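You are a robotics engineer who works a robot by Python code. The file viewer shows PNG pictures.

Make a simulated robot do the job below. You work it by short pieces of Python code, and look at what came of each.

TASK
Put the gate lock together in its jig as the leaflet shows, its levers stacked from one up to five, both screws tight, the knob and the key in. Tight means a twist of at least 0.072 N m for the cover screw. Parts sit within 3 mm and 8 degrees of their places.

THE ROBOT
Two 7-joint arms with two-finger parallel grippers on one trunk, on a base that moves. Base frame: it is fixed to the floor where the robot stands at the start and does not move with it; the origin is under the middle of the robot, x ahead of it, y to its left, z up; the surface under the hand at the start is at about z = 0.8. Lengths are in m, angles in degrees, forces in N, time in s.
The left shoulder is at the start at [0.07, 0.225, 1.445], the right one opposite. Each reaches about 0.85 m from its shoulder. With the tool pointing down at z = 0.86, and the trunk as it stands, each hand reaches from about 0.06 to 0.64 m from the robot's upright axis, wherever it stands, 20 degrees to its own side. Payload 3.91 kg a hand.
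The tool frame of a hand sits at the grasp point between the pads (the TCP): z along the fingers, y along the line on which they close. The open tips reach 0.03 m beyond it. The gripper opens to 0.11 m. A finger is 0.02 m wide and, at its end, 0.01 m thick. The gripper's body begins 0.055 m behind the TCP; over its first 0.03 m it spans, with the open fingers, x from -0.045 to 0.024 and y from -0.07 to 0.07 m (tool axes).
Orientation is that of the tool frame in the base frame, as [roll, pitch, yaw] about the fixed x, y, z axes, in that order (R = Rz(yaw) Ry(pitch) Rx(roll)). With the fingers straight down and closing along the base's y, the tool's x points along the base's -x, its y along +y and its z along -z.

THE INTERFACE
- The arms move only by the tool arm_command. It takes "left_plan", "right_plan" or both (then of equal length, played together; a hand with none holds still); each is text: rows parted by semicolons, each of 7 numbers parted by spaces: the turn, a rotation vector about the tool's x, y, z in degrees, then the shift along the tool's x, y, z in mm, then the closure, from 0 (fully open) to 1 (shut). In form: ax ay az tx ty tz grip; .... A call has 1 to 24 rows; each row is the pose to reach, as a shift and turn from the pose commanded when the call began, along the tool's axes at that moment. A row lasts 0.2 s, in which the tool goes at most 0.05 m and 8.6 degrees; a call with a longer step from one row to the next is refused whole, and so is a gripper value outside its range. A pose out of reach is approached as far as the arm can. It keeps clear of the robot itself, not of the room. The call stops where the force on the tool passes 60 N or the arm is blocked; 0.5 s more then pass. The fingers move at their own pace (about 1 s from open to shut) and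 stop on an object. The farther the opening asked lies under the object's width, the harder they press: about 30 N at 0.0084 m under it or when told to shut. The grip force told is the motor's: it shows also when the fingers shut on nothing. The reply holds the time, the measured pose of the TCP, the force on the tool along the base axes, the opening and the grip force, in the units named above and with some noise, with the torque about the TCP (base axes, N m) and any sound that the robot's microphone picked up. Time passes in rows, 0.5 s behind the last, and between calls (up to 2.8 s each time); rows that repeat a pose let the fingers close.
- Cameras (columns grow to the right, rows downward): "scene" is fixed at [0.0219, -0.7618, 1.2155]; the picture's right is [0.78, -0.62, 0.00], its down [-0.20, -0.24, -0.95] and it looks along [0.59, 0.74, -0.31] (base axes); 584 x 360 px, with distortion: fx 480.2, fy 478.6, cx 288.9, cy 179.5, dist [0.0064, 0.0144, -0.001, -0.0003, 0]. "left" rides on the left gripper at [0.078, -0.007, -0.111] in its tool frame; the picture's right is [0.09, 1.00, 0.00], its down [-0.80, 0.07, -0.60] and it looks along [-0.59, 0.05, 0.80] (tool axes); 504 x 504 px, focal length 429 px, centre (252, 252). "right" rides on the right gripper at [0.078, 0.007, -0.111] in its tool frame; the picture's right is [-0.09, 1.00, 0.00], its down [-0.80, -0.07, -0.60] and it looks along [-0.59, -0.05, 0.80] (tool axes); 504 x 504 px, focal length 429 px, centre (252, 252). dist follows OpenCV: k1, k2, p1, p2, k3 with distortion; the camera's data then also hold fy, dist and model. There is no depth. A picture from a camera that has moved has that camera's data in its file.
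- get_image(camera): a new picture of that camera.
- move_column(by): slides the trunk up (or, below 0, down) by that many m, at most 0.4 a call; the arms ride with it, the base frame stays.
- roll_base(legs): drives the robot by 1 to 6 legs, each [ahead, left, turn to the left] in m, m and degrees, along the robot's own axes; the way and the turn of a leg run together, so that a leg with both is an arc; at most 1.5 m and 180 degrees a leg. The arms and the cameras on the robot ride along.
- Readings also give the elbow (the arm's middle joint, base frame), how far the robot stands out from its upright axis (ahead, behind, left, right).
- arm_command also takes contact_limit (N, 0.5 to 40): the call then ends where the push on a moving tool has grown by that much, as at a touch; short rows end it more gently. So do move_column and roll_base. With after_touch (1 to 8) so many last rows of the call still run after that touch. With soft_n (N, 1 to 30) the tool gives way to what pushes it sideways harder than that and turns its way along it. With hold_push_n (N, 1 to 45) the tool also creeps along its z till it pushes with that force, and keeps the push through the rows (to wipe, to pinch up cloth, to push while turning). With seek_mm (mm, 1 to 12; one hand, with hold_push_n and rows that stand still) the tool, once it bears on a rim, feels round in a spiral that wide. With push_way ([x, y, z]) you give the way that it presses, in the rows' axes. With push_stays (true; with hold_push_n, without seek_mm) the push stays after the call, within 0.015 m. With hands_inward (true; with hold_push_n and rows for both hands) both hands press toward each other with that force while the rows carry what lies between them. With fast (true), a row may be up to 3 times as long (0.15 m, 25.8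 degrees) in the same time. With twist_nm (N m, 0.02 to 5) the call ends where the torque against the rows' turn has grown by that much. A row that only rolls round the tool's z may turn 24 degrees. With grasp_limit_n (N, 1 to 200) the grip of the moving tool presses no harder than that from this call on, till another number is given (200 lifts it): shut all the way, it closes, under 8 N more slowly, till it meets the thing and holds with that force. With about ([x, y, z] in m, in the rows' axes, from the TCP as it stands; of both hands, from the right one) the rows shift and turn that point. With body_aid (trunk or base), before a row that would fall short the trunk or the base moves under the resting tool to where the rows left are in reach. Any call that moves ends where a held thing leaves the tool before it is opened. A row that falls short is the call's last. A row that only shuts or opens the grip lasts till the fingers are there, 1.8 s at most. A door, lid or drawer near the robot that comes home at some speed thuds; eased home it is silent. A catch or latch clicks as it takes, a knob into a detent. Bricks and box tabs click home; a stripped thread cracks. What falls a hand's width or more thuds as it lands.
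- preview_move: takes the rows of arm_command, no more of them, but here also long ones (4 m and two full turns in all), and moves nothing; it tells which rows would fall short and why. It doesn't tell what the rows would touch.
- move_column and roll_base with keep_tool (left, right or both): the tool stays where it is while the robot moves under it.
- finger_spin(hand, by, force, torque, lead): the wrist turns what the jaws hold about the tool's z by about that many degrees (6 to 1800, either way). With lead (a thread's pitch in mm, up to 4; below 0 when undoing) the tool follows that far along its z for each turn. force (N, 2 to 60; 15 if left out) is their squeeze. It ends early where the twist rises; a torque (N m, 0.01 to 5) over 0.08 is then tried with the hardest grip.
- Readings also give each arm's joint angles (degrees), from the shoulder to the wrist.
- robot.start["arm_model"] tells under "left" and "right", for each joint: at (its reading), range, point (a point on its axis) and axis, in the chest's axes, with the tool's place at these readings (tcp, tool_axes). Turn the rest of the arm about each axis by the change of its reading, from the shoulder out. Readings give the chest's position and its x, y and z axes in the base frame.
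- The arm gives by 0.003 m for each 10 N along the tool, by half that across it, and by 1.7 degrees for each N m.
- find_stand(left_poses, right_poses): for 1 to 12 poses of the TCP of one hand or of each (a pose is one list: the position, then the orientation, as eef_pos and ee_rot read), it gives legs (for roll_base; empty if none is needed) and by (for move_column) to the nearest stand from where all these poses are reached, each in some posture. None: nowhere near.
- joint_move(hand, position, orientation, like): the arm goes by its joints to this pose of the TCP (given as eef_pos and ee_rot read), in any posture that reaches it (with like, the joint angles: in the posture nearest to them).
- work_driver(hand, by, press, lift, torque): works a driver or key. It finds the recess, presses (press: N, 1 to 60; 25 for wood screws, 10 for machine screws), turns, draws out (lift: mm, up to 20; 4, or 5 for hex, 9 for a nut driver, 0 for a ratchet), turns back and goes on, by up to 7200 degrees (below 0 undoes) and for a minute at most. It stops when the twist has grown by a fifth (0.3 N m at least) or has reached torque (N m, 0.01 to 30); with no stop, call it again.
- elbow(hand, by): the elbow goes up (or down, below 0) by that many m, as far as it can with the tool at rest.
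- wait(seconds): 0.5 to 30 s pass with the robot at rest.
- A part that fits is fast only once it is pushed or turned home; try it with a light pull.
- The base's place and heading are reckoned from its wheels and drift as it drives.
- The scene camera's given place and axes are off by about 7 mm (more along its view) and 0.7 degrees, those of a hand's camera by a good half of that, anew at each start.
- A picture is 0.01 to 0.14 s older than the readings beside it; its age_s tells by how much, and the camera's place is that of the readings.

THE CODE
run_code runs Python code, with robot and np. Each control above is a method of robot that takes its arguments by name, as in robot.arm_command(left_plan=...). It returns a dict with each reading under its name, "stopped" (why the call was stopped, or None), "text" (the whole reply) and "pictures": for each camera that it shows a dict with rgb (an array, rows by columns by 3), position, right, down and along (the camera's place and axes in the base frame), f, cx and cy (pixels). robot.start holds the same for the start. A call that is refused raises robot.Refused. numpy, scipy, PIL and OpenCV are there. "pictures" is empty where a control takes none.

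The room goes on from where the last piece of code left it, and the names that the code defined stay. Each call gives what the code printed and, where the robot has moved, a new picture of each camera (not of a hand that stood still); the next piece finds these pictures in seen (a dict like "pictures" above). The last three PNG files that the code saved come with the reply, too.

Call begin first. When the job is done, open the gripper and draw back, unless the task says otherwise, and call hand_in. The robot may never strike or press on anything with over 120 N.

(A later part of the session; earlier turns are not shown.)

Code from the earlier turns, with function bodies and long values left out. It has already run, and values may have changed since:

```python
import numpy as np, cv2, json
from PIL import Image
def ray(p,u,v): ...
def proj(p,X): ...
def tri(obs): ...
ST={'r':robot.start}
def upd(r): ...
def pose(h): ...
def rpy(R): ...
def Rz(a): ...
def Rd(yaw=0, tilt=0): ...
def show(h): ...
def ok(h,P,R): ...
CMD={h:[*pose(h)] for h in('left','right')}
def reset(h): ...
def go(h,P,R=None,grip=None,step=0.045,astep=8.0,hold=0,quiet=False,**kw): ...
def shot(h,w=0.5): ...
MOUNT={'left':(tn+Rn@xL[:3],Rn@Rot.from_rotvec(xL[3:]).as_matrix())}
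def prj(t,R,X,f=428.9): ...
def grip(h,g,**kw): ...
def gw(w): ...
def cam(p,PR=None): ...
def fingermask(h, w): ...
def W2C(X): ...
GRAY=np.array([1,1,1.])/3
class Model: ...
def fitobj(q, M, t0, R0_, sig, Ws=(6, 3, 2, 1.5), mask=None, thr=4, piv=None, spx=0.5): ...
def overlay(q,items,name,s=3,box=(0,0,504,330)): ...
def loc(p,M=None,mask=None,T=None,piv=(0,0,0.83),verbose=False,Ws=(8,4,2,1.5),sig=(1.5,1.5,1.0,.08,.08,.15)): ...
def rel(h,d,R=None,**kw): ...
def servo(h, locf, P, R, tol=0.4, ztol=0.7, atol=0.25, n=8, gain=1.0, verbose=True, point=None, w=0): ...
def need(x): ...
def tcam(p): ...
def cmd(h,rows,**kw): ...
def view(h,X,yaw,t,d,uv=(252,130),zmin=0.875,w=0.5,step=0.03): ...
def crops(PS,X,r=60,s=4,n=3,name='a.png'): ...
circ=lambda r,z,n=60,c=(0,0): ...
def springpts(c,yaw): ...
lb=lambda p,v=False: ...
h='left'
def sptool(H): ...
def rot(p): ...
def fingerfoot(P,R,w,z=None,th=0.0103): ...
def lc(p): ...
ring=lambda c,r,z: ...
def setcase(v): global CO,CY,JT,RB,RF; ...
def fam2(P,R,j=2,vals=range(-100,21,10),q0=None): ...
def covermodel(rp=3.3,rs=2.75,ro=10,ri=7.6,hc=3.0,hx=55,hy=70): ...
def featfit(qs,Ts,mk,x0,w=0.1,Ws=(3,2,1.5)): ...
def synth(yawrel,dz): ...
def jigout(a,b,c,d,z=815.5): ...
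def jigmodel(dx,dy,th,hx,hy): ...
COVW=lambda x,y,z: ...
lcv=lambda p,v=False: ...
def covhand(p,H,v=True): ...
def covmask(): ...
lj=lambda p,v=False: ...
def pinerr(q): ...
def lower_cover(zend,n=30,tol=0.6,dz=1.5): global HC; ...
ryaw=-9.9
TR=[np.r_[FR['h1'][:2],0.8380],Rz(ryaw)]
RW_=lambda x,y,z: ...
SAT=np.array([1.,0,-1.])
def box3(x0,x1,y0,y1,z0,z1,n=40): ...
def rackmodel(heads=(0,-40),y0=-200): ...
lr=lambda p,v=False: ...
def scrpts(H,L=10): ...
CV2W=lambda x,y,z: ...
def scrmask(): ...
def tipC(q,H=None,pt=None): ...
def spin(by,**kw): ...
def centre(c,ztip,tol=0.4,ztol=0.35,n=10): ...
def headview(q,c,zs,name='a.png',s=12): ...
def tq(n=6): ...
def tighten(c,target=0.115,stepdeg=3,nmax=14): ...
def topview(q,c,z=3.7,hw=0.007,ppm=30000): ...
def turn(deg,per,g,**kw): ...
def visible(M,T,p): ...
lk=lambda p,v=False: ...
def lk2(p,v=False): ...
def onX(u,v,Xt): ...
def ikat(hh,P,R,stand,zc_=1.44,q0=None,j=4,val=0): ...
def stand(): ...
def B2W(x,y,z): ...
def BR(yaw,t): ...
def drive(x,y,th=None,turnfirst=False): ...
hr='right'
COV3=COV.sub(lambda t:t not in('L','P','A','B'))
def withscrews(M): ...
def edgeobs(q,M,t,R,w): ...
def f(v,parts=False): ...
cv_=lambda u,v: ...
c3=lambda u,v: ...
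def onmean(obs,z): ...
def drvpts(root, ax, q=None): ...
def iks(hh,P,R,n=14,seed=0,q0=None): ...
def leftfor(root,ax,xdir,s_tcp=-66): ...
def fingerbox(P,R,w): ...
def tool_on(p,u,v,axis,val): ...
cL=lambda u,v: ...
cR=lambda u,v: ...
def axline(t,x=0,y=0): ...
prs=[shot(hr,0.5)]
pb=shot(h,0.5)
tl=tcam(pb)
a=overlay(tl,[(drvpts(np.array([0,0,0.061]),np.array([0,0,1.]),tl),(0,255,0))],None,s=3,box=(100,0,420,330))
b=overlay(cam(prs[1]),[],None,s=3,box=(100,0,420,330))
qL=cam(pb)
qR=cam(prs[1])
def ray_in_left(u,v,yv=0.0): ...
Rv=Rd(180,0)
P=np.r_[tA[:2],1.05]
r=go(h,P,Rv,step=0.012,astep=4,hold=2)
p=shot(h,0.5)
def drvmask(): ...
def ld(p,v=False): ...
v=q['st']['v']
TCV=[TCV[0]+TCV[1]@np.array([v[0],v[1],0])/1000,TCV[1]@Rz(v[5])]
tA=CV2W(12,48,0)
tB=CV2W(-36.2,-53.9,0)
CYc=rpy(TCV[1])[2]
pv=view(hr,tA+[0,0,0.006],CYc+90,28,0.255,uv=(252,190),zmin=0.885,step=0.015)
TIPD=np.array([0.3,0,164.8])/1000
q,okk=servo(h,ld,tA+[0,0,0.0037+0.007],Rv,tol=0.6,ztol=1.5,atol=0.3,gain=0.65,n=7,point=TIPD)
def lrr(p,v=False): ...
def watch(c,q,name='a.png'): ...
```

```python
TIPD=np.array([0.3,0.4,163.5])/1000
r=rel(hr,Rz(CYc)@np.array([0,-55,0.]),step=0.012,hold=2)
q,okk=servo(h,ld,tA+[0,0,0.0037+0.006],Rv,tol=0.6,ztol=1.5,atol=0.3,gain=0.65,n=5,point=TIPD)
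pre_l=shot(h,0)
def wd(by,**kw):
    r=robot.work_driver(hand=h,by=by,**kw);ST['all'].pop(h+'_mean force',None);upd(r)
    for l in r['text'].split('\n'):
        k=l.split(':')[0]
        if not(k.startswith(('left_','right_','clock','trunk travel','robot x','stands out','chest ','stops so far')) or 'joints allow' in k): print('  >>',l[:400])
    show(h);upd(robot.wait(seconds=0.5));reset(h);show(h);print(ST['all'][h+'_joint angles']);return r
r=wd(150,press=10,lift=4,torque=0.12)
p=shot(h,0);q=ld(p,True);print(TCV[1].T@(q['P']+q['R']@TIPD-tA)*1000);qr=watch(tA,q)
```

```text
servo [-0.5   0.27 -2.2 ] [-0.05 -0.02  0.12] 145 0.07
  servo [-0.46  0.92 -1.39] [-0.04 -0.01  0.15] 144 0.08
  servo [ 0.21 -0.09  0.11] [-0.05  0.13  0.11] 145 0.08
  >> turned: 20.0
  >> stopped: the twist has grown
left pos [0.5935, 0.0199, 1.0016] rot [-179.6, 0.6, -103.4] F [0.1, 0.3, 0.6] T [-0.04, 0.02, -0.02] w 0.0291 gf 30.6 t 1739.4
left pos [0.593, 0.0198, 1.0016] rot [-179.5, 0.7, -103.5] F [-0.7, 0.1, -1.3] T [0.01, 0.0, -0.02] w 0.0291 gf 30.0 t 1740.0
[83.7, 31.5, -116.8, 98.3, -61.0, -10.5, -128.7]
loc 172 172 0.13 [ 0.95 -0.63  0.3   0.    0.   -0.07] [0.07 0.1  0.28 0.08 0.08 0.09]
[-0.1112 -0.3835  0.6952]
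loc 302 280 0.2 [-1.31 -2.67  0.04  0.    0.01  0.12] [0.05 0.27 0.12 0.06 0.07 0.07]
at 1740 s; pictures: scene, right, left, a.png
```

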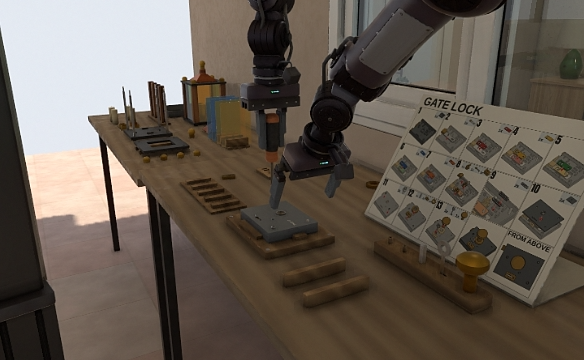

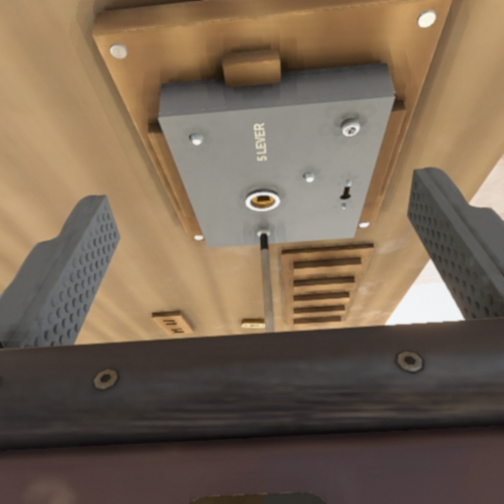

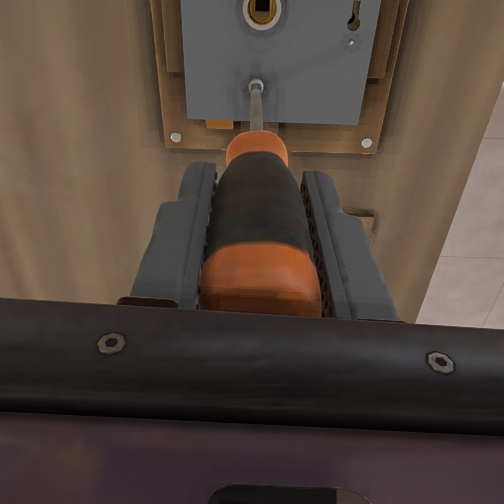

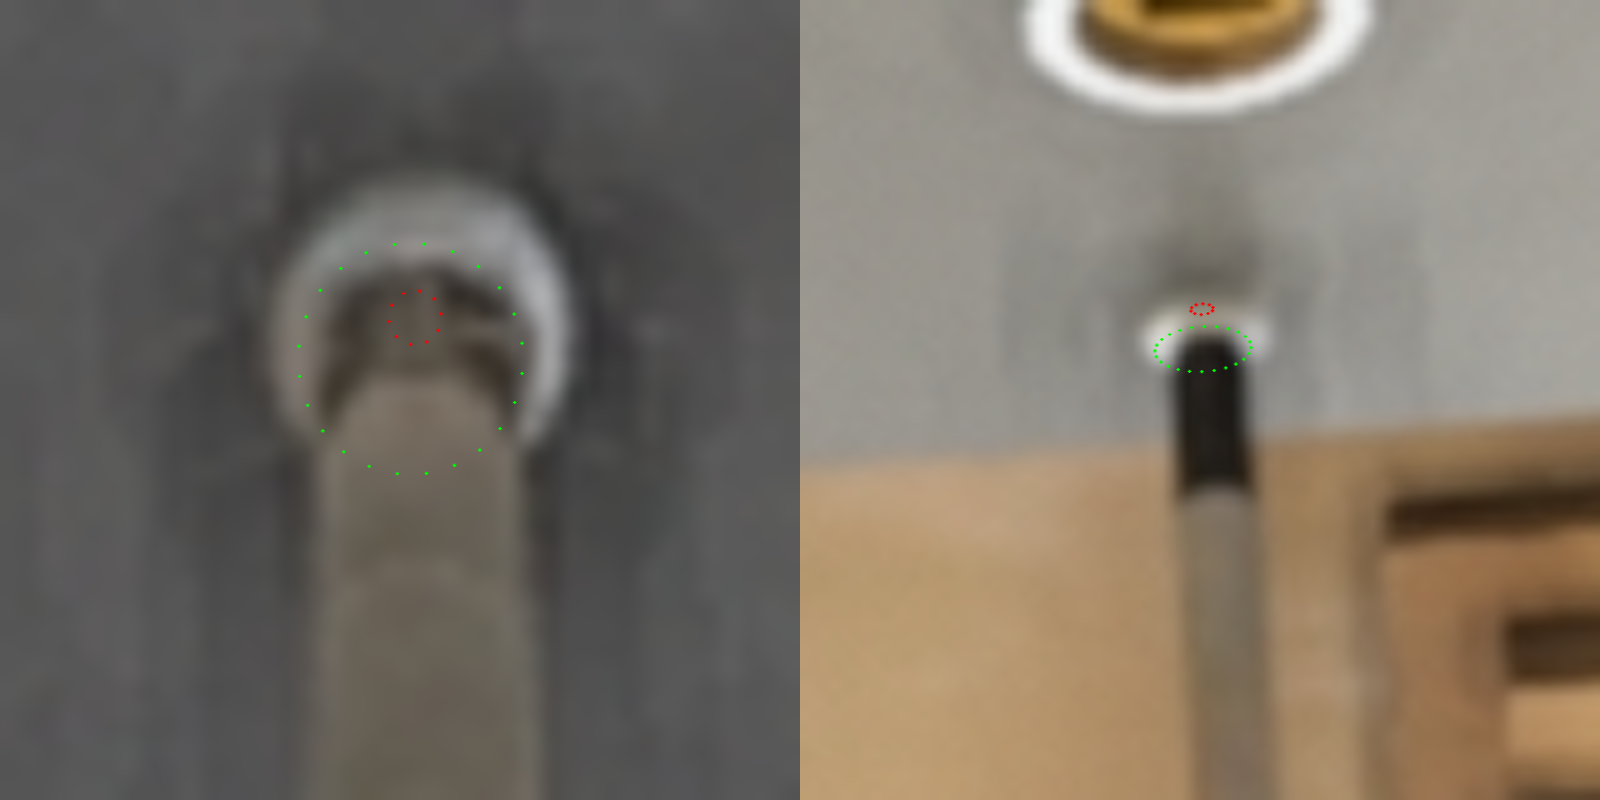

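```python
def verify(target=0.10,stepdeg=2,nmax=8):
    T0,F0_=tq(10);print('rest',np.round(T0,3),np.round(F0_,1))
    for i in range(6):
        r=cmd(h,[[0,0,0,0,0,0.8,1.0]]*4);F_=r[h+'_mean force']
        if F_[2]>6: break
    print('press',F_);tot=0
    for i in range(nmax+1):
        T_,F_=tq(5)
        if T_[2]>target-0.02: T2,F2=tq(8);T_=(T_*5+T2*8)/13
        print(tot,np.round(T_,3),np.round(F_,1),ST['all'][h+'_ee_rot'],ST['all'][h+'_grip_width'])
        if T_[2]>target or i==nmax: break
        r=cmd(h,[[0,0,stepdeg/2,0,0,0,1.0],[0,0,stepdeg,0,0,0,1.0]]);tot+=stepdeg
        if r['stopped']: break
    return tot
totA=verify()
p=shot(h,0);q=ld(p,True);print(TCV[1].T@(q['P']+q['R']@TIPD-tA)*1000);qr=watch(tA,q)
```

```text
rest [-0.004  0.005  0.001] [ 0.1 -0.1 -0.1]
press [-0.42, 0.27, 7.58]
0 [0.096 0.068 0.016] [-0.5  0.2  7.3] [-179.3, 0.7, -103.5] 0.0291
2 [0.088 0.044 0.022] [-0.1  0.6  7.5] [-179.7, 0.8, -105.5] 0.0291
4 [0.066 0.004 0.05 ] [0.1 0.6 7.3] [-179.4, 0.8, -107.5] 0.0291
6 [-0.024  0.106  0.038] [-1.2 -0.2  7.9] [-179.9, 0.7, -109.5] 0.0291
8 [0.016 0.126 0.07 ] [-0.8  0.4  7.8] [-179.6, 0.7, -111.3] 0.0291
10 [-0.008  0.15   0.048] [-0.7  0.   6.8] [-179.7, 0.8, -113.4] 0.0291
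12 [0.022 0.162 0.034] [-1.  -0.1  7.2] [-179.8, 0.6, -115.6] 0.0291
14 [0.102 0.15  0.01 ] [-1.1  0.7  6.8] [-179.8, 0.9, -117.3] 0.0291
16 [0.022 0.098 0.062] [-0.2 -0.4  5.2] [-179.6, 0.9, -119.6] 0.0291
loc 151 151 0.09 [-0.07 -0.66  0.27 -0.   -0.01 -0.14] [0.07 0.1  0.29 0.08 0.08 0.1 ]
[-0.2417 -0.4915  0.6491]
loc 300 283 0.22 [-1.21 -1.75  0.53  0.01  0.01  0.05] [0.05 0.26 0.12 0.06 0.07 0.07]
at 1778 s; pictures: scene, left, a.png
```

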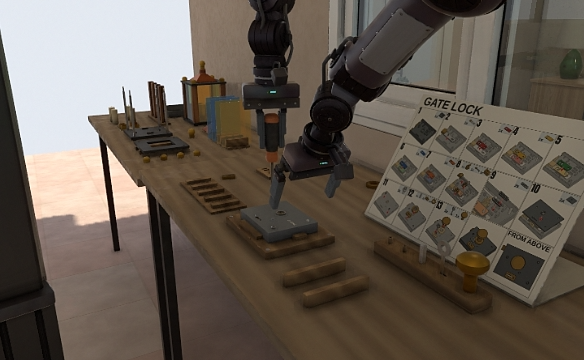

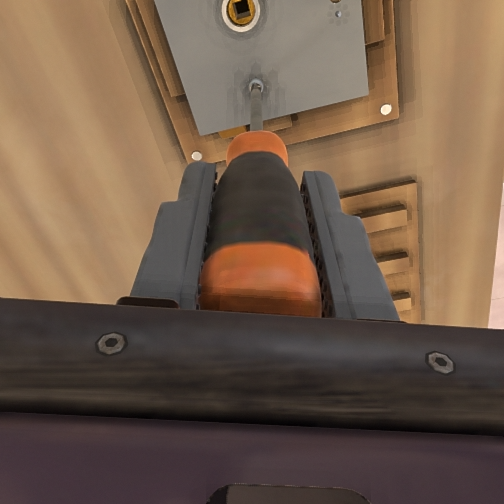

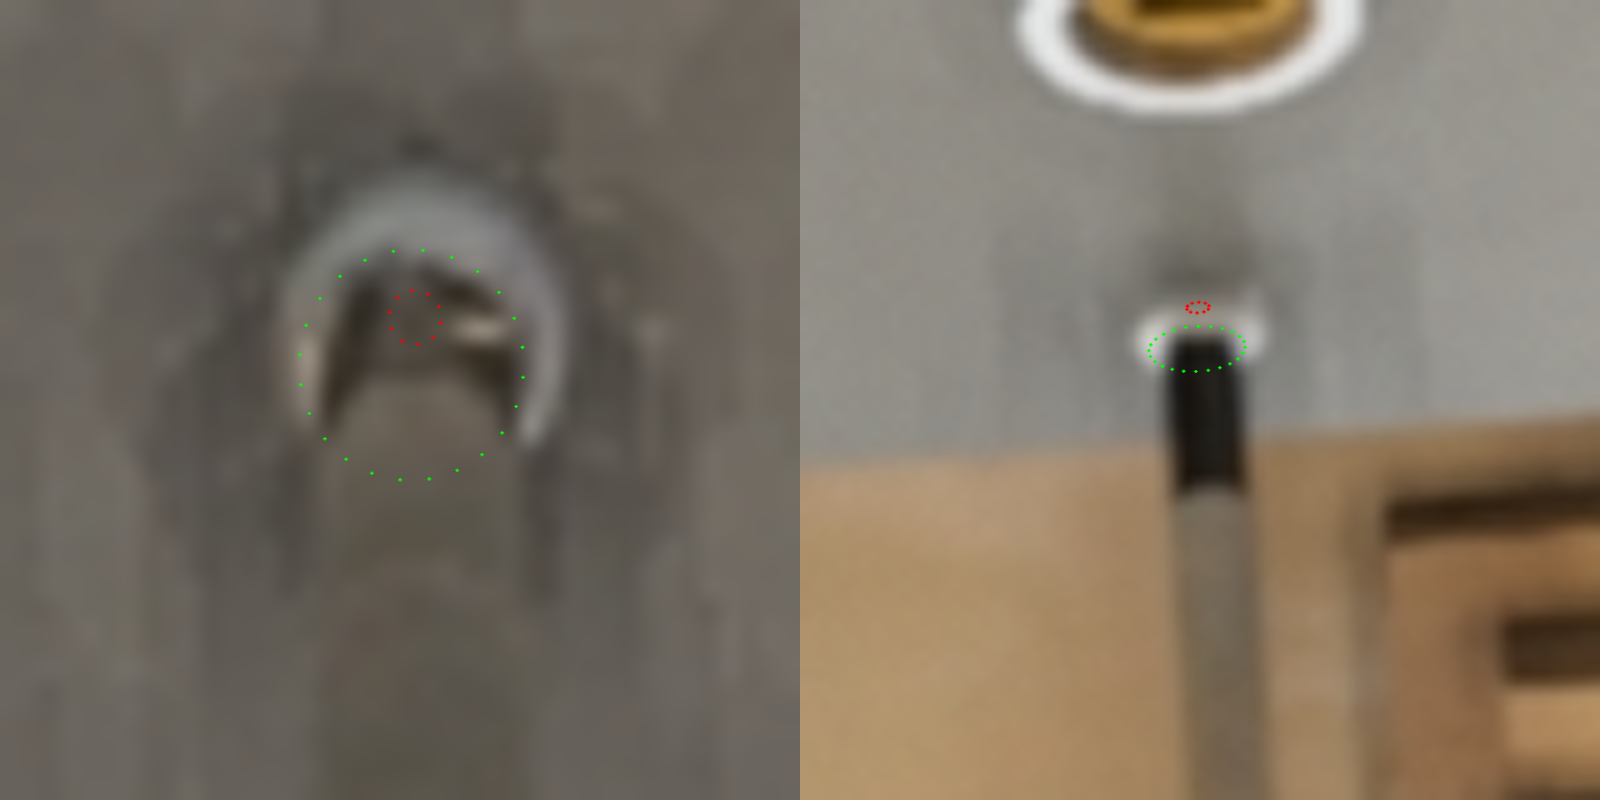

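```python
print(tq(6))
r=turn(16,4,1.0,twist_nm=0.10)
print(tq(4))
```

```text
(array([0.0183, 0.0833, 0.035 ]), array([-0.3333,  0.1833,  4.8833]))
  >> stopped in row 3 (left hand): the torque grew by the amount asked; the commanded pose is now the measured one
  turned 4.9 stop stopped in row 3 (left hand): the torque grew by the amount asked; the commanded pose is now the measured one T [-0.11, -0.03, 0.0] F [-0.2, -0.9, -0.1] w 0.0291
(array([-0.095 , -0.0025,  0.0125]), array([-0.225, -0.6  , -0.025]))
at 1784 s; pictures: scene, left
```

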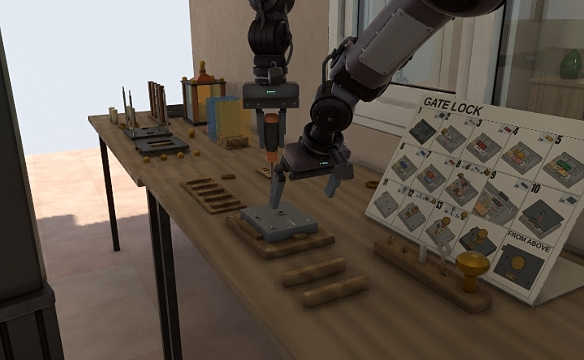

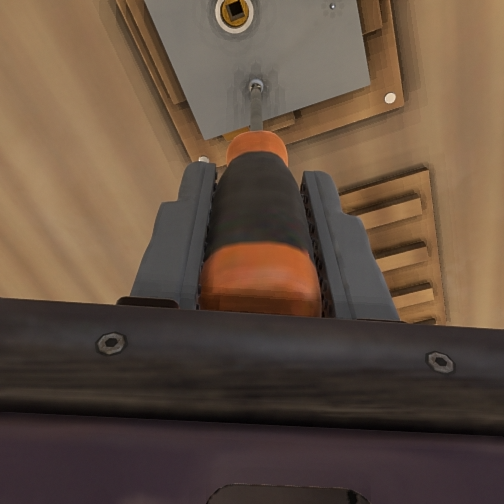

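```python
r=rel(h,(0,0,8),step=0.002,hold=2);show(h);r=rel(h,(0,0,22),step=0.006,hold=1)
pA=shot(h,0.5)
P=CMD[hr][0]+Rz(CYc)@np.array([-0.048,-0.102,0]);need(ok(hr,P,CMD[hr][1]));go(hr,P,step=0.015,hold=1,quiet=True);print(ST['all']['right_joint angles'])
Rv=Rd(180,0);P=tB+[0,0,0.0037+0.025]-Rv@TIPD
need(ok(h,P,Rv));r=go(h,P,Rv,step=0.012,astep=6,hold=2);print(ST['all']['left_joint angles'])
q,okk=servo(h,ld,tB+[0,0,0.0037+0.012],Rv,tol=1.0,ztol=3,atol=0.4,gain=0.8,n=2,point=TIPD)
q,okk=servo(h,ld,tB+[0,0,0.0037+0.006],Rv,tol=0.6,ztol=1.5,atol=0.3,gain=0.65,n=7,point=TIPD)
qr=watch(tB,q);print(ST['all']['left_joint angles'])
```

```text
left pos [0.5919, 0.0189, 1.0104] rot [-179.9, 0.7, -124.5] F [0.0, -0.6, -0.8] T [0.02, -0.01, -0.02] w 0.0291 gf 29.5 t 1785.8
[47.1, 51.9, -99.5, 105.4, -27.3, -16.6, 43.3]
left pos [0.5297, -0.0706, 1.0275] rot [-179.8, 0.1, -0.1] F [-0.3, 0.0, -0.3] T [0.0, -0.01, 0.0] w 0.0291 gf 29.9 t 1794.5
[78.0, 21.5, -106.4, 104.5, -72.7, -16.0, -8.7]
  servo [ -2.49   0.93 -11.03] [-0.23 -0.04 -0.03] 130 0.07
  servo [-0.74 -0.27 -2.45] [-0.07  0.21 -0.44] 128 0.06
  servo [-0.1  -0.88 -0.64] [-0.1   0.1   0.06] 127 0.09
  servo [-0.1  -0.88 -6.64] [-0.1   0.1   0.06] 127 0.08
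  servo [ 0.02 -0.07 -3.1 ] [-0.03  0.11  0.04] 128 0.07
  servo [-0.21 -0.33 -0.87] [-0.06  0.02  0.04] 126 0.08
loc 300 256 0.19 [-2.15 -2.32  0.16 -0.   -0.01 -0.02] [0.08 0.52 0.18 0.07 0.07 0.09]
[76.4, 21.6, -107.7, 103.4, -70.6, -17.8, -10.1]
at 1798 s; pictures: scene, right, left, a.png
```

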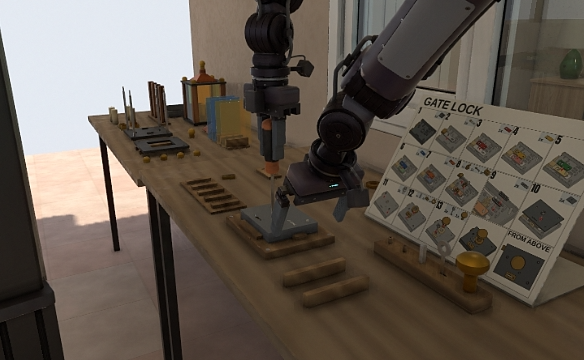

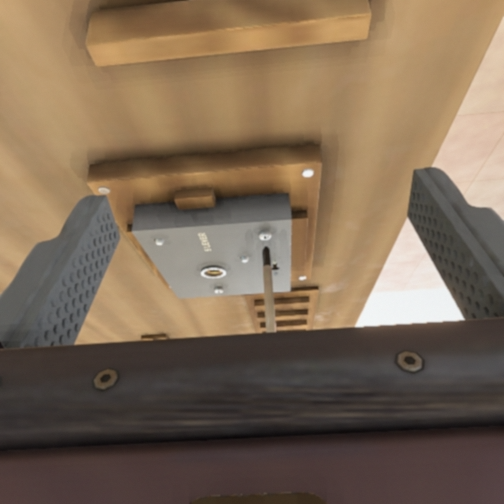

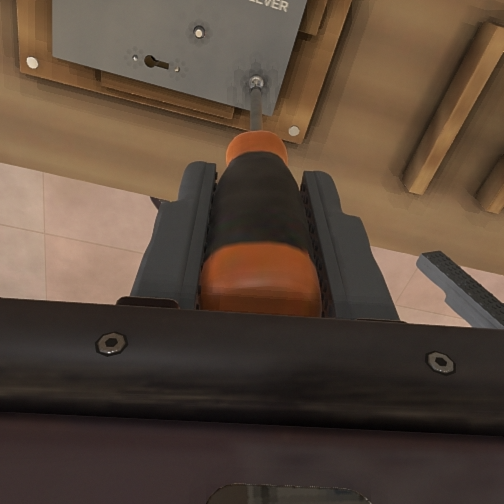

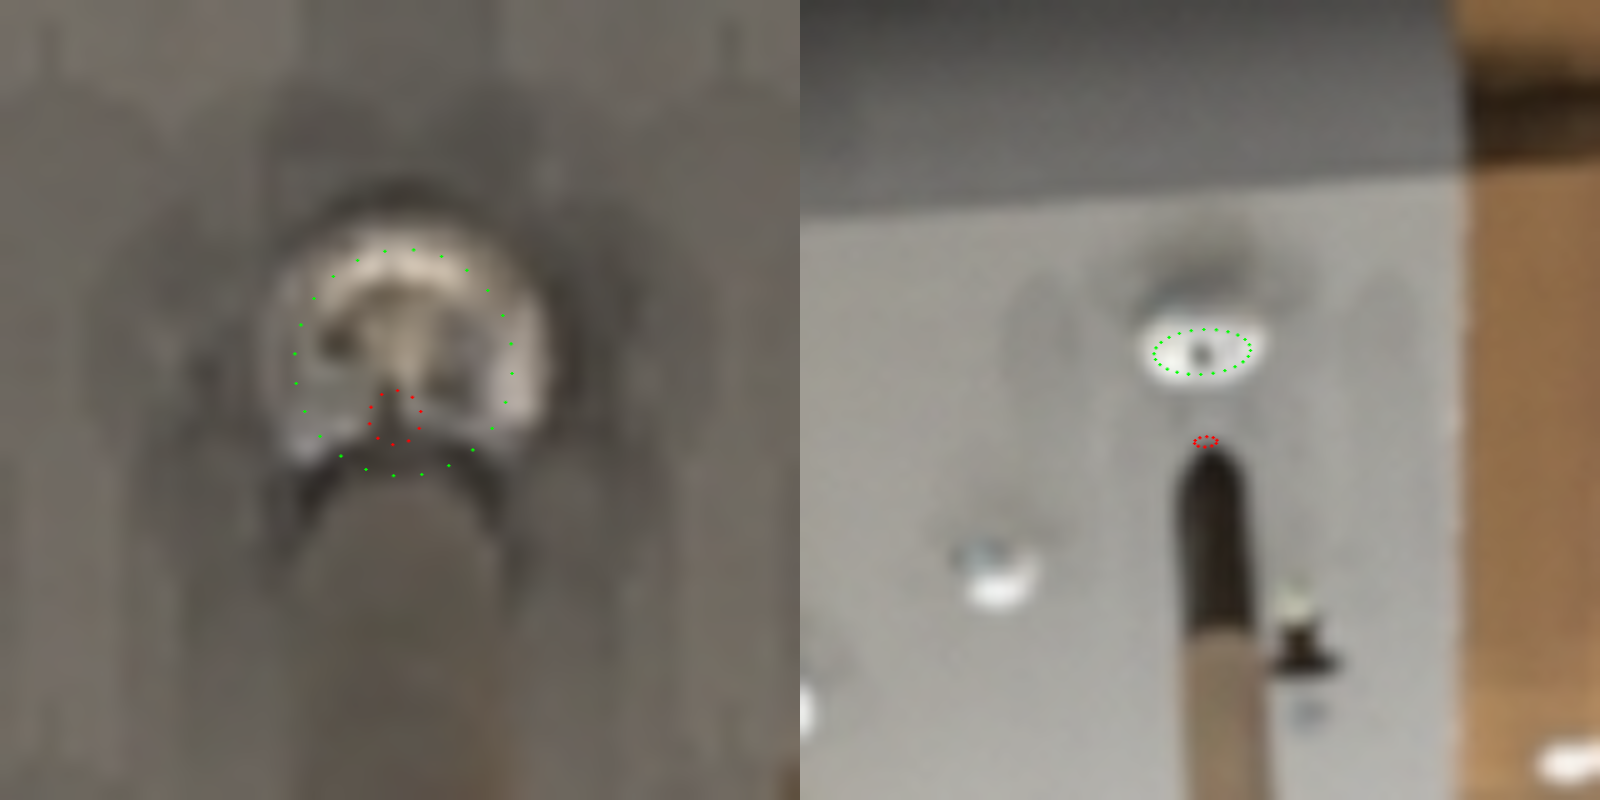

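```python
r=wd(400,press=10,lift=4,torque=0.12)
p=shot(h,0);q=ld(p,True);print(TCV[1].T@(q['P']+q['R']@TIPD-tB)*1000);qr=watch(tB,q)
```

```text
>> turned: 55.0
  >> stopped: the twist has grown
left pos [0.5294, -0.071, 1.0011] rot [179.8, 0.5, -85.5] F [-0.2, -0.3, -0.7] T [-0.08, 0.01, 0.01] w 0.0291 gf 29.6 t 1819.8
left pos [0.5292, -0.0709, 1.0011] rot [179.8, 0.4, -85.5] F [0.2, 0.0, -1.0] T [-0.06, -0.03, 0.02] w 0.0291 gf 29.8 t 1820.4
[84.7, 16.5, -119.4, 102.9, -61.1, -11.5, -91.6]
loc 190 187 0.09 [ 0.27 -1.   -0.39 -0.    0.   -0.08] [0.07 0.2  0.34 0.07 0.08 0.08]
[ 0.009  -0.3255  0.5766]
loc 300 250 0.2 [-2.1  -2.17  0.12  0.   -0.    0.01] [0.08 0.52 0.18 0.07 0.07 0.1 ]
at 1820 s; pictures: scene, left, a.png
```

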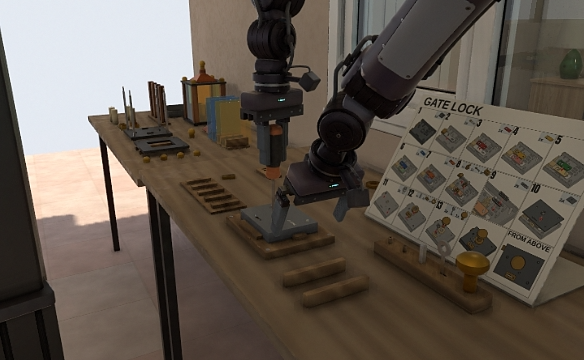

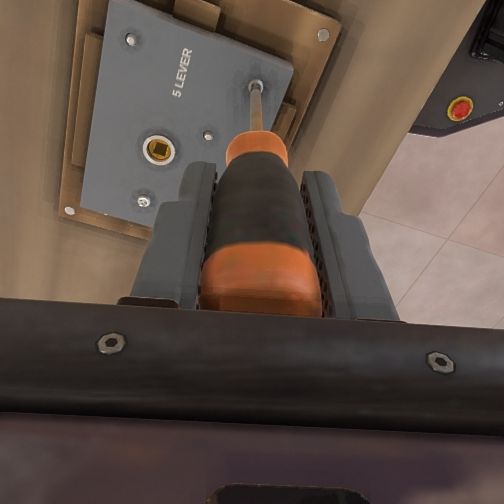

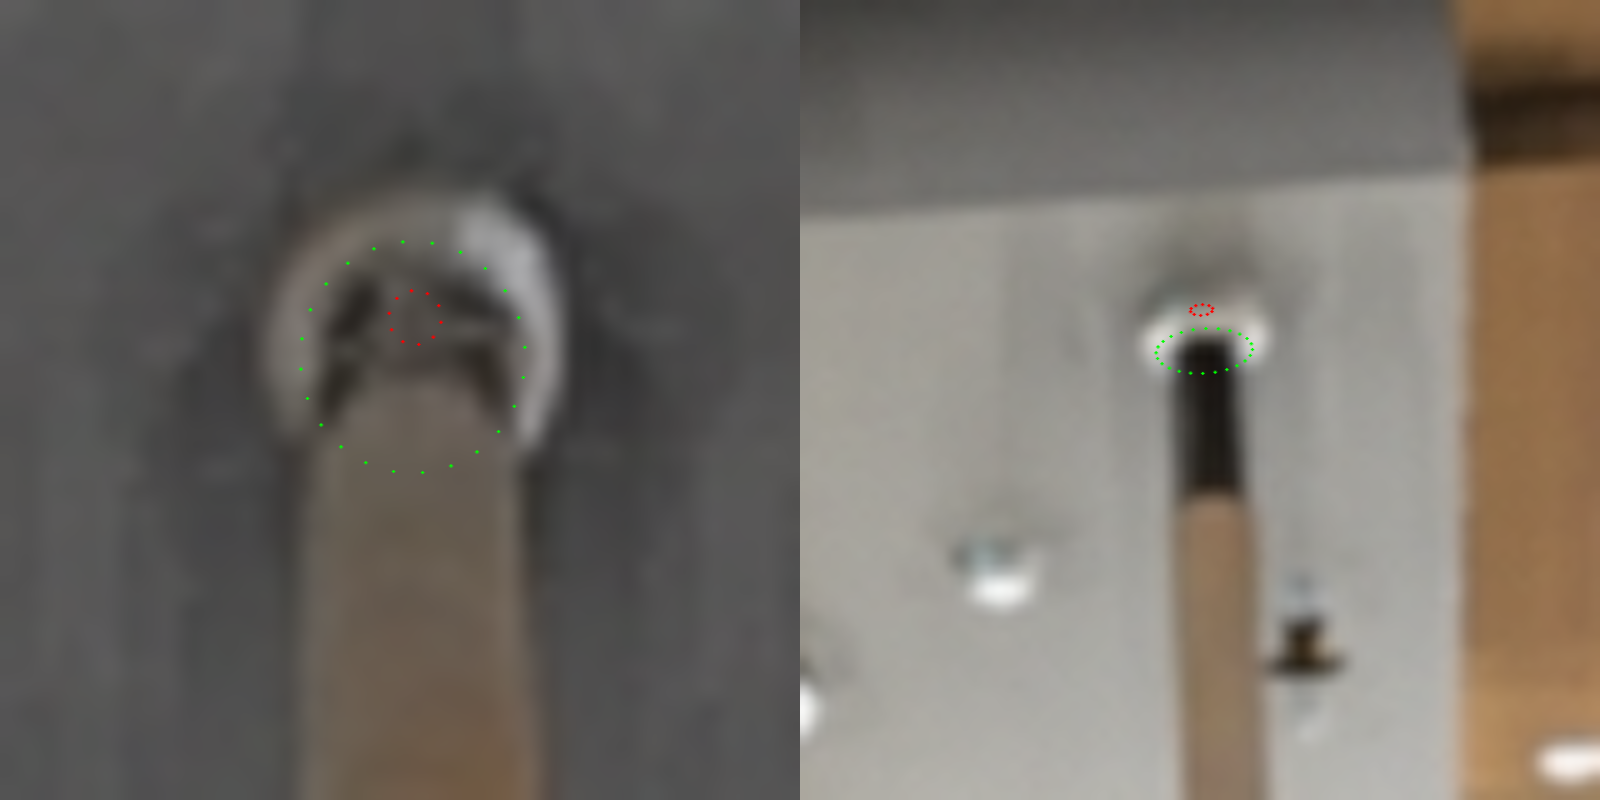

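```python
for i in range(6):
    r=cmd(h,[[0,0,0,0,0,0.8,1.0]]*4);F_=r[h+'_mean force']
    if F_[2]>6: break
print('press',F_,tq(6))
r=turn(24,4,1.0,twist_nm=0.11)
print(tq(4))
p=shot(h,0);q=ld(p,True);print(TCV[1].T@(q['P']+q['R']@TIPD-tB)*1000);qr=watch(tB,q)
```

```text
press [-0.79, 0.08, 7.82] (array([0.0333, 0.0983, 0.005 ]), array([-0.5167,  0.2667,  7.6167]))
  >> stopped in row 3 (left hand): the torque grew by the amount asked; the commanded pose is now the measured one
  turned 3.9 stop stopped in row 3 (left hand): the torque grew by the amount asked; the commanded pose is now the measured one T [-0.05, 0.03, -0.05] F [0.0, -1.3, -1.2] w 0.0291
(array([-0.0125,  0.01  , -0.005 ]), array([-0.05 , -0.25 , -0.375]))
loc 187 186 0.11 [ 1.2  -1.24  0.59  0.   -0.   -0.08] [0.07 0.2  0.34 0.08 0.08 0.08]
[-0.0526 -0.315   0.6669]
loc 301 258 0.17 [-2.12 -2.16  0.12  0.   -0.01 -0.01] [0.07 0.51 0.18 0.07 0.07 0.09]
at 1830 s; pictures: scene, left, a.png
```

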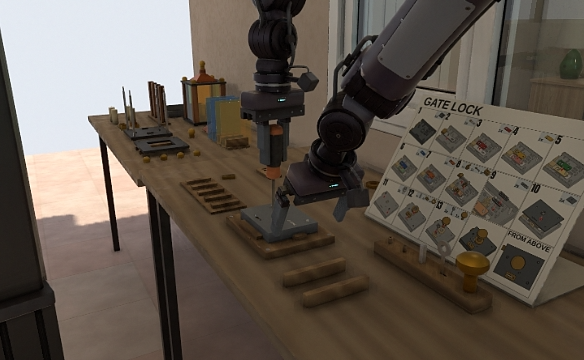

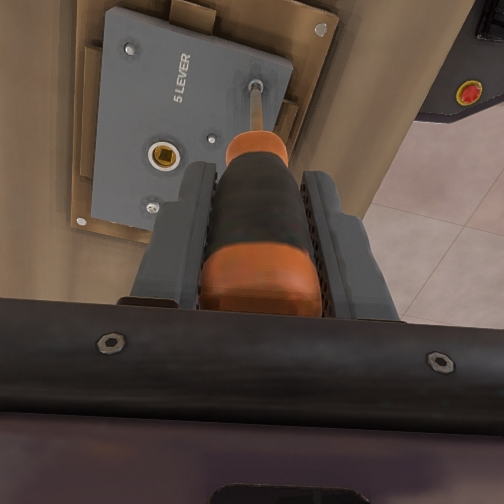

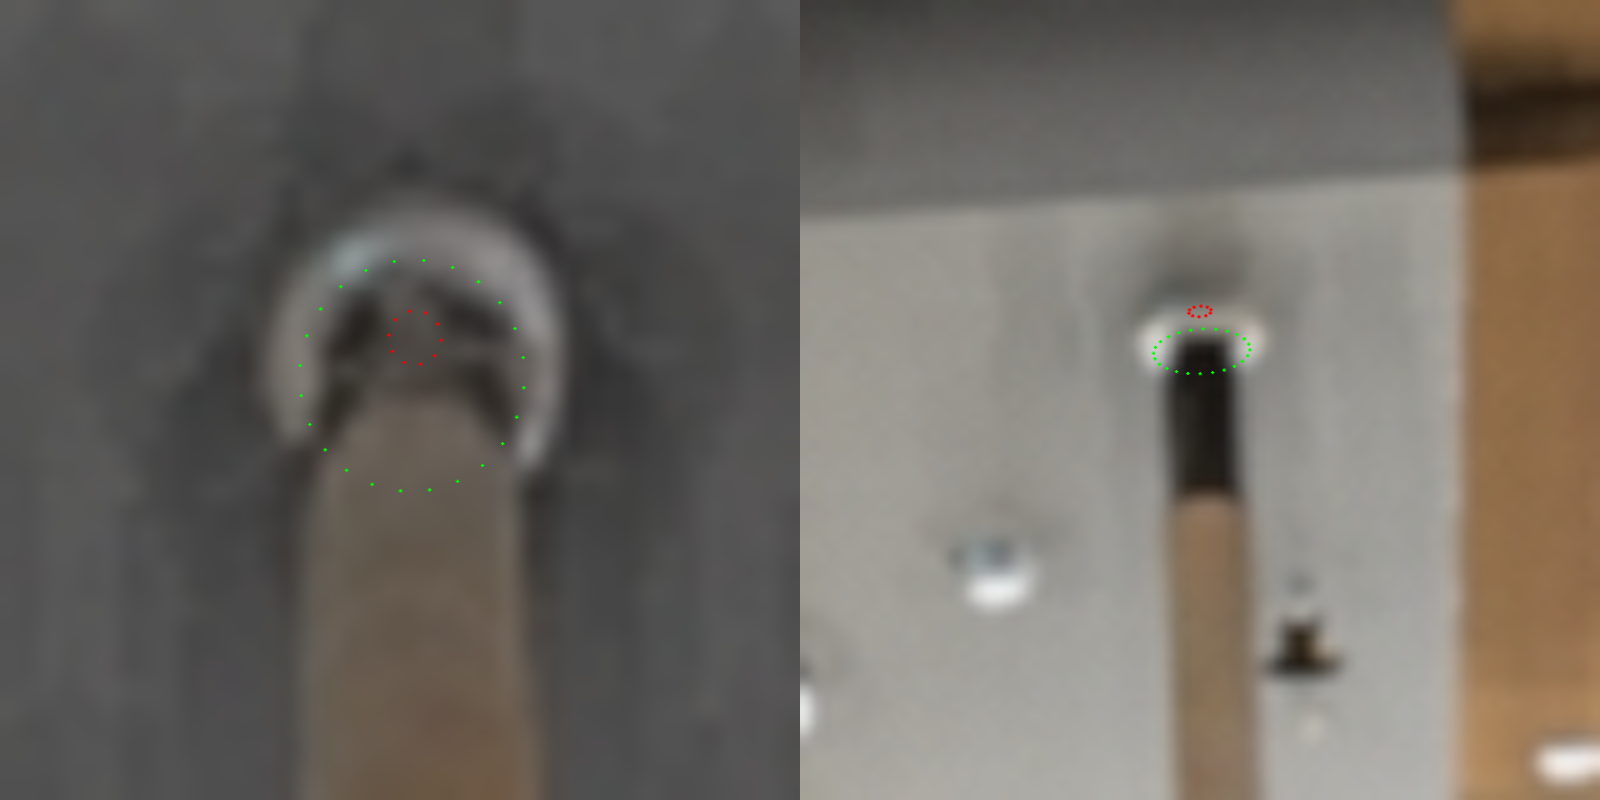

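```python
r=rel(h,(0,0,8),step=0.002,hold=2);show(h);r=rel(h,(0,0,45),step=0.008,hold=1)
P=B2W(0.42,0.27,1.08);R=Rd(180,0);need(ok(h,P,R));r=go(h,P,R,step=0.015,astep=6,hold=1);print(ST['all']['left_joint angles'])
TR_old=[TR[0].copy(),TR[1].copy()]
XP=RW_(0,-80,0)
rel(hr,(0,0,30),step=0.015)
PV=[]
for yaw,t,d in((ryaw+40,10,0.215),(ryaw,12,0.205),(ryaw,32,0.2),(ryaw-35,8,0.215),(ryaw-10,-10,0.215)):
    p=view(hr,XP+[0,0,0.005],yaw,t,d,uv=(262,160),zmin=0.895,step=0.015)
    if p is None: continue
    print(p['q'],p['tp']);PV.append(p)
cvp=crops(PV,XP,r=110,s=3,n=3)
```

```text
left pos [0.5302, -0.0719, 1.0104] rot [179.5, 0.6, -89.4] F [-0.7, 0.4, -0.6] T [0.04, 0.0, 0.01] w 0.0291 gf 29.5 t 1831.4
left pos [0.5837, 0.1575, 1.0804] rot [179.9, -0.1, -0.1] F [-0.2, -0.7, -0.6] T [-0.01, 0.0, 0.0] w 0.0291 gf 29.9 t 1836.9
[92.4, 59.4, -113.3, 109.6, -69.3, -5.9, -42.0]
[54.5, 45.3, -89.2, 84.3, -50.8, -22.2, 89.8] [ 0.645  -0.3296  0.9238]
[47.7, 40.6, -81.6, 83.8, -54.1, -36.5, 129.1] [ 0.6438 -0.3132  0.9156]
[44.4, 46.3, -97.2, 94.8, -13.0, -52.8, 113.6] [ 0.6243 -0.3108  0.9018]
[38.6, 31.1, -60.1, 75.4, -70.6, -47.5, 159.6] [ 0.6493 -0.3001  0.925 ]
[49.3, 24.7, -60.6, 50.0, -80.2, -27.3, 125.3] [ 0.6712 -0.3202  0.9283]
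at 1850 s; pictures: scene, right, left, a.png
```

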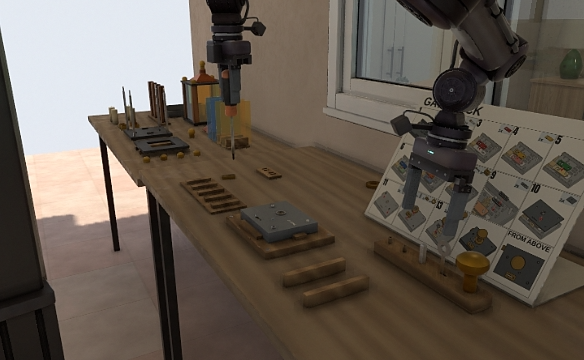

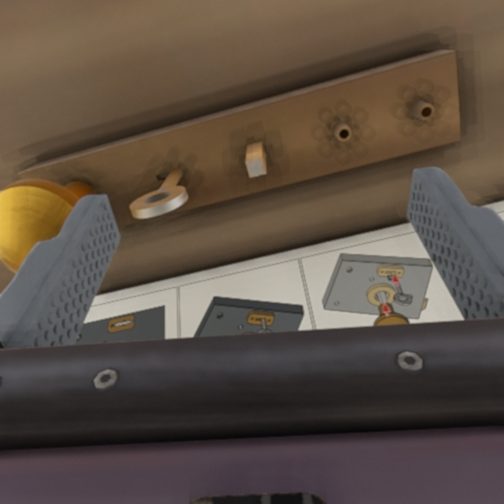

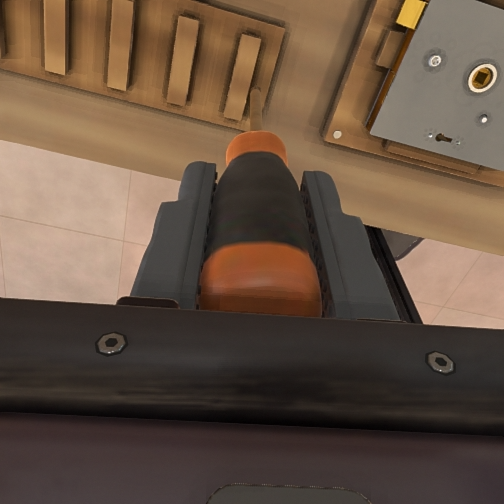

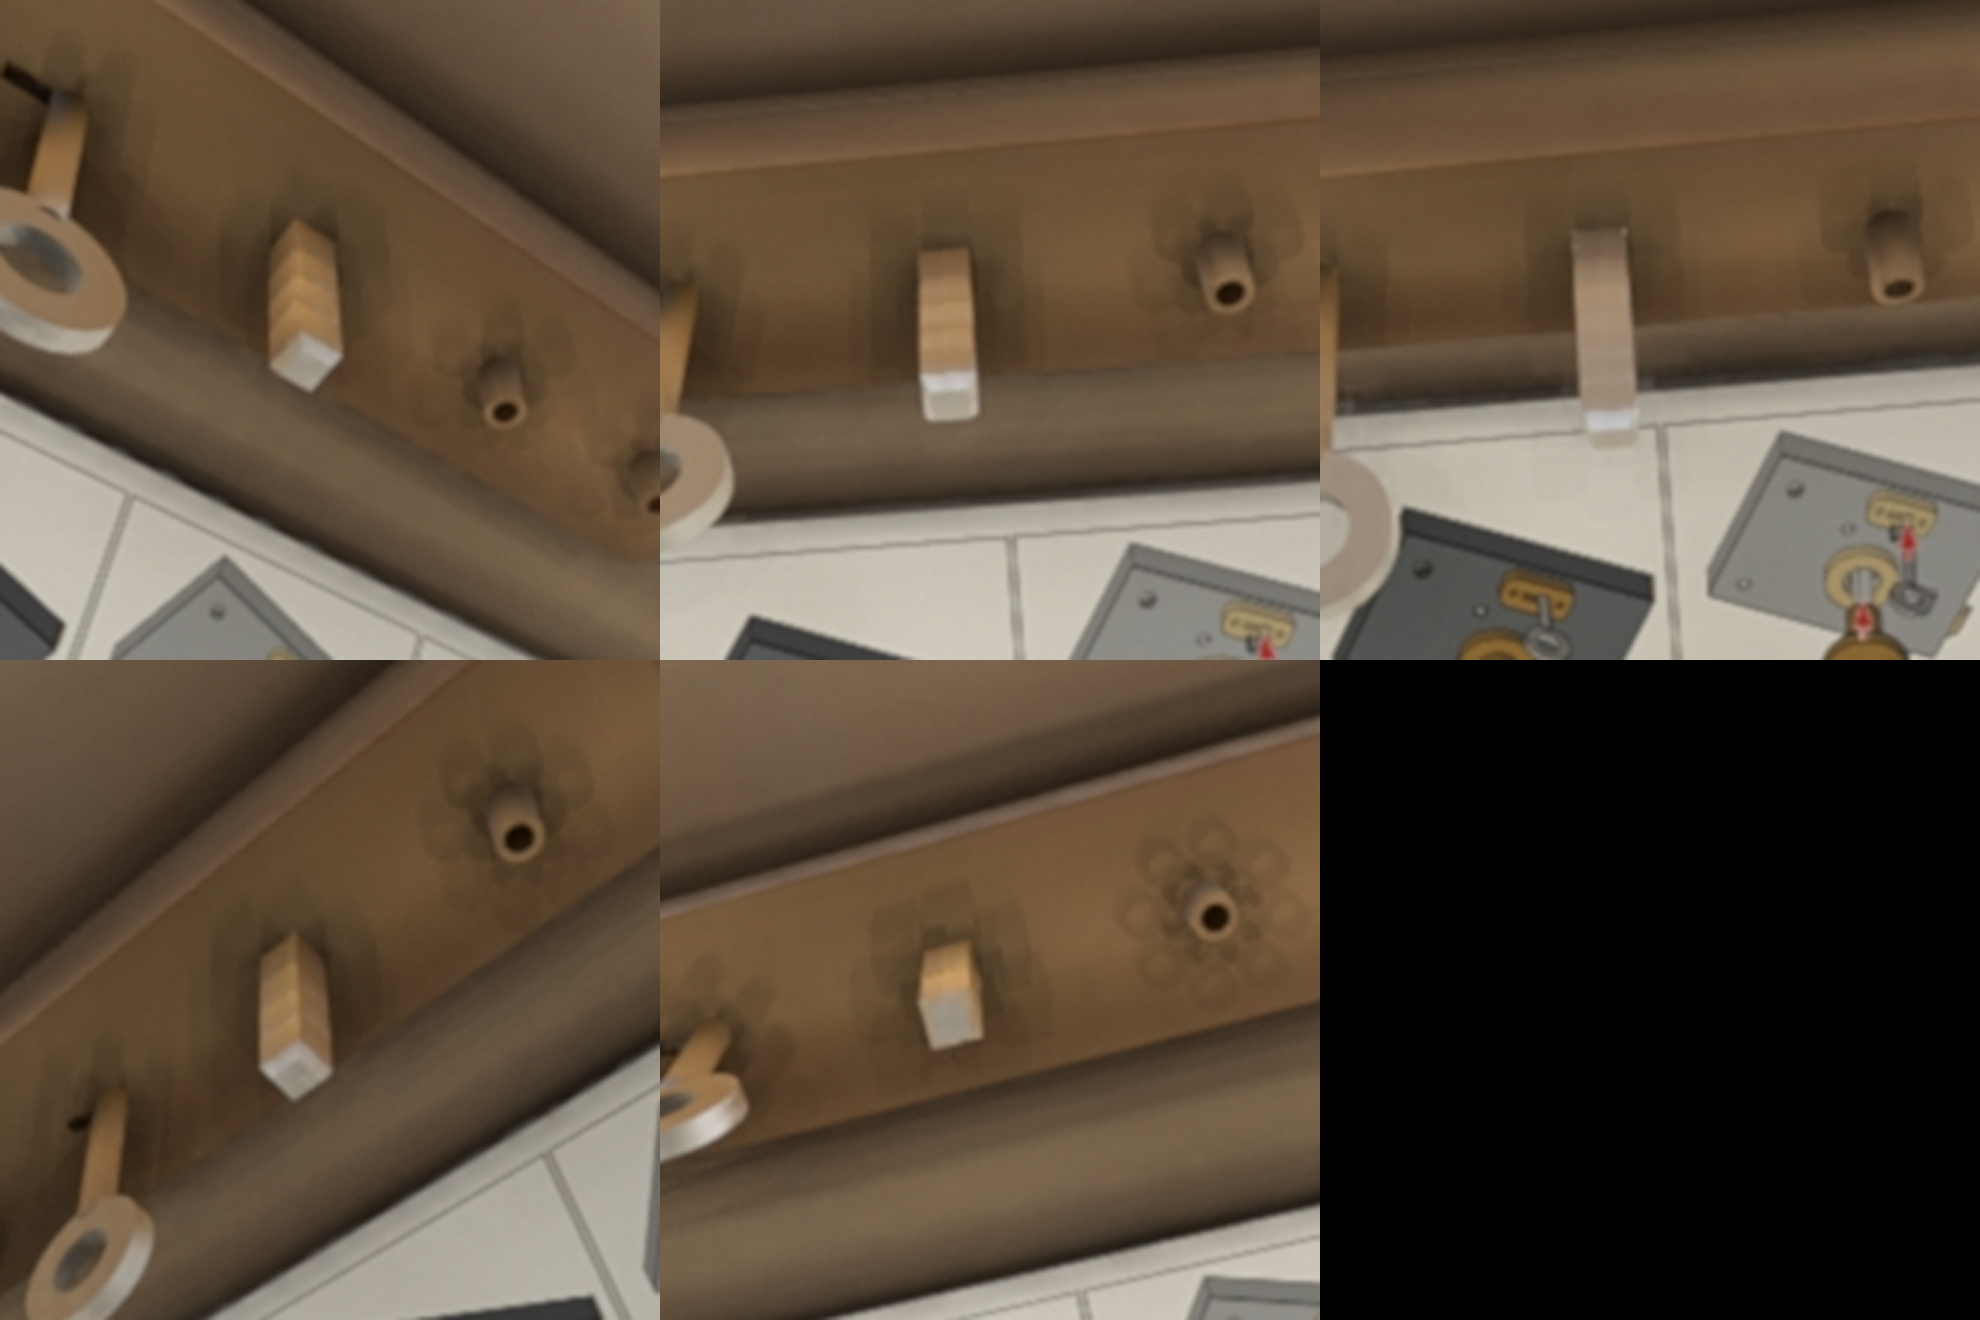

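```python
def rackmodel2(y0=-200):
    M=Model().seg((-22.0,y0,-38.2),(-22.0,18,-38.2),(1,0,0),GRAY,'fb',step=2).seg((22.1,y0,-16.4),(22.1,18,-16.4),(-1,0,0),SAT,'ft',step=2).seg((-20,20,-16.2),(20,20,-16.2),(0,-1,0),SAT,'end',step=1.5)
    for y in(0,-40): M.circ((0,y,-3.8),2.7,-1,GRAY,'post',n=30)
    return M.done()
RACK2=rackmodel2(-150)
out=[]
for p in PV:
    t,R_,s_=fitobj(cam(p),RACK2,*TR,(3,3,1,.08,.08,.5),Ws=(8,4,2,1.5),mask=fingermask(hr,0.115),thr=3);print(s_['n'],s_['inl'],s_['rms'],np.round(s_['v'],2));out.append(s_['v'])
v=np.median(out,0);TR=[TR[0]+TR[1]@np.array([v[0],v[1],0])/1000,TR[1]@Rz(v[5])];ryaw=rpy(TR[1])[2]
def lr2(p,v=False,mask=None):
    q=cam(p);w=ST['all'][hr+'_grip_width'] if 'w' not in p else p['w'];p['w']=w;mk=fingermask(p['h'],w+0.002)
    if mask is not None: mk=mk|mask
    t,R,s_=fitobj(q,RACK2,*TR,(2,2,.7,.08,.08,.3),Ws=(6,3,2,1.5),mask=mk,thr=3)
    A=TR[1]@R.T;b=TR[0]-A@t;q2=cam(p,(A@q['P']+b,A@q['R']));q2['st']=s_
    if v or s_['inl']<40 or s_['rms']>0.6: print('loc',s_['n'],s_['inl'],s_['rms'],np.round(s_['v'],2),np.round(s_['sd'],2))
    return q2
PC=[lr2(p,True) for p in PV]
man={'top':[(307,366),(950,405),(1612,436),(296,1073),(953,1021)]}
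X,e=tri([(q,*cvp(i,*man['top'][i])) for i,q in enumerate(PC)]);print(TR[1].T@(X-TR[0])*1000,e)
def spinpts(zt,c=(0,-80),zb=-16.3): return np.concatenate([box3(c[0]-4,c[0]+4,c[1]-4,c[1]+4,zb,zt-1.5,12),box3(c[0]-2.8,c[0]+2.8,c[1]-2.8,c[1]+2.8,zt-0.01,zt,6)])
zt=(TR[1].T@(X-TR[0])*1000)[2];ims=[]
for q in PC:
    u,v=np.round(proj(q,RW_(0,-80,0))).astype(int);ims.append(overlay(q,[(TR[0]+spinpts(zt)@TR[1].T,(0,255,0))],None,s=8,box=(u-24,v-45,u+24,v+45)))
Image.fromarray(np.hstack(ims)).save('a.png')
```

```text
216 179 0.22 [-1.34 -0.89 -0.84 -0.02  0.    0.05]
209 175 0.28 [-0.43 -1.57 -0.7  -0.03  0.    0.05]
176 132 0.35 [ 0.47 -1.31 -0.49 -0.01  0.    0.11]
203 157 0.29 [-0.67 -2.47  0.09 -0.01  0.01  0.05]
248 195 0.17 [-1.51 -1.51 -0.19 -0.01  0.01  0.06]
loc 214 175 0.21 [-0.75  0.49 -0.67 -0.01  0.    0.01] [0.17 0.29 0.32 0.07 0.08 0.06]
loc 210 175 0.29 [ 0.17 -0.12 -0.58 -0.02  0.    0.  ] [0.19 0.17 0.29 0.08 0.08 0.07]
loc 176 136 0.35 [ 0.97  0.1  -0.35 -0.01  0.    0.07] [0.33 0.21 0.27 0.07 0.08 0.1 ]
loc 203 157 0.29 [ 0.   -0.96  0.09 -0.01  0.01 -0.  ] [0.18 0.1  0.32 0.08 0.08 0.07]
loc 248 195 0.16 [-0.85 -0.02 -0.14 -0.01  0.01  0.  ] [0.11 0.15 0.33 0.08 0.08 0.05]
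[ -0.0249 -85.16    17.2333] [array([0.2, 0.9]), array([ 0.5, -1.3]), array([ 0.6, -0.7]), array([-0. ,  1.2]), array([-1.1,  0.3])]
at 1850 s; pictures: a.png
```

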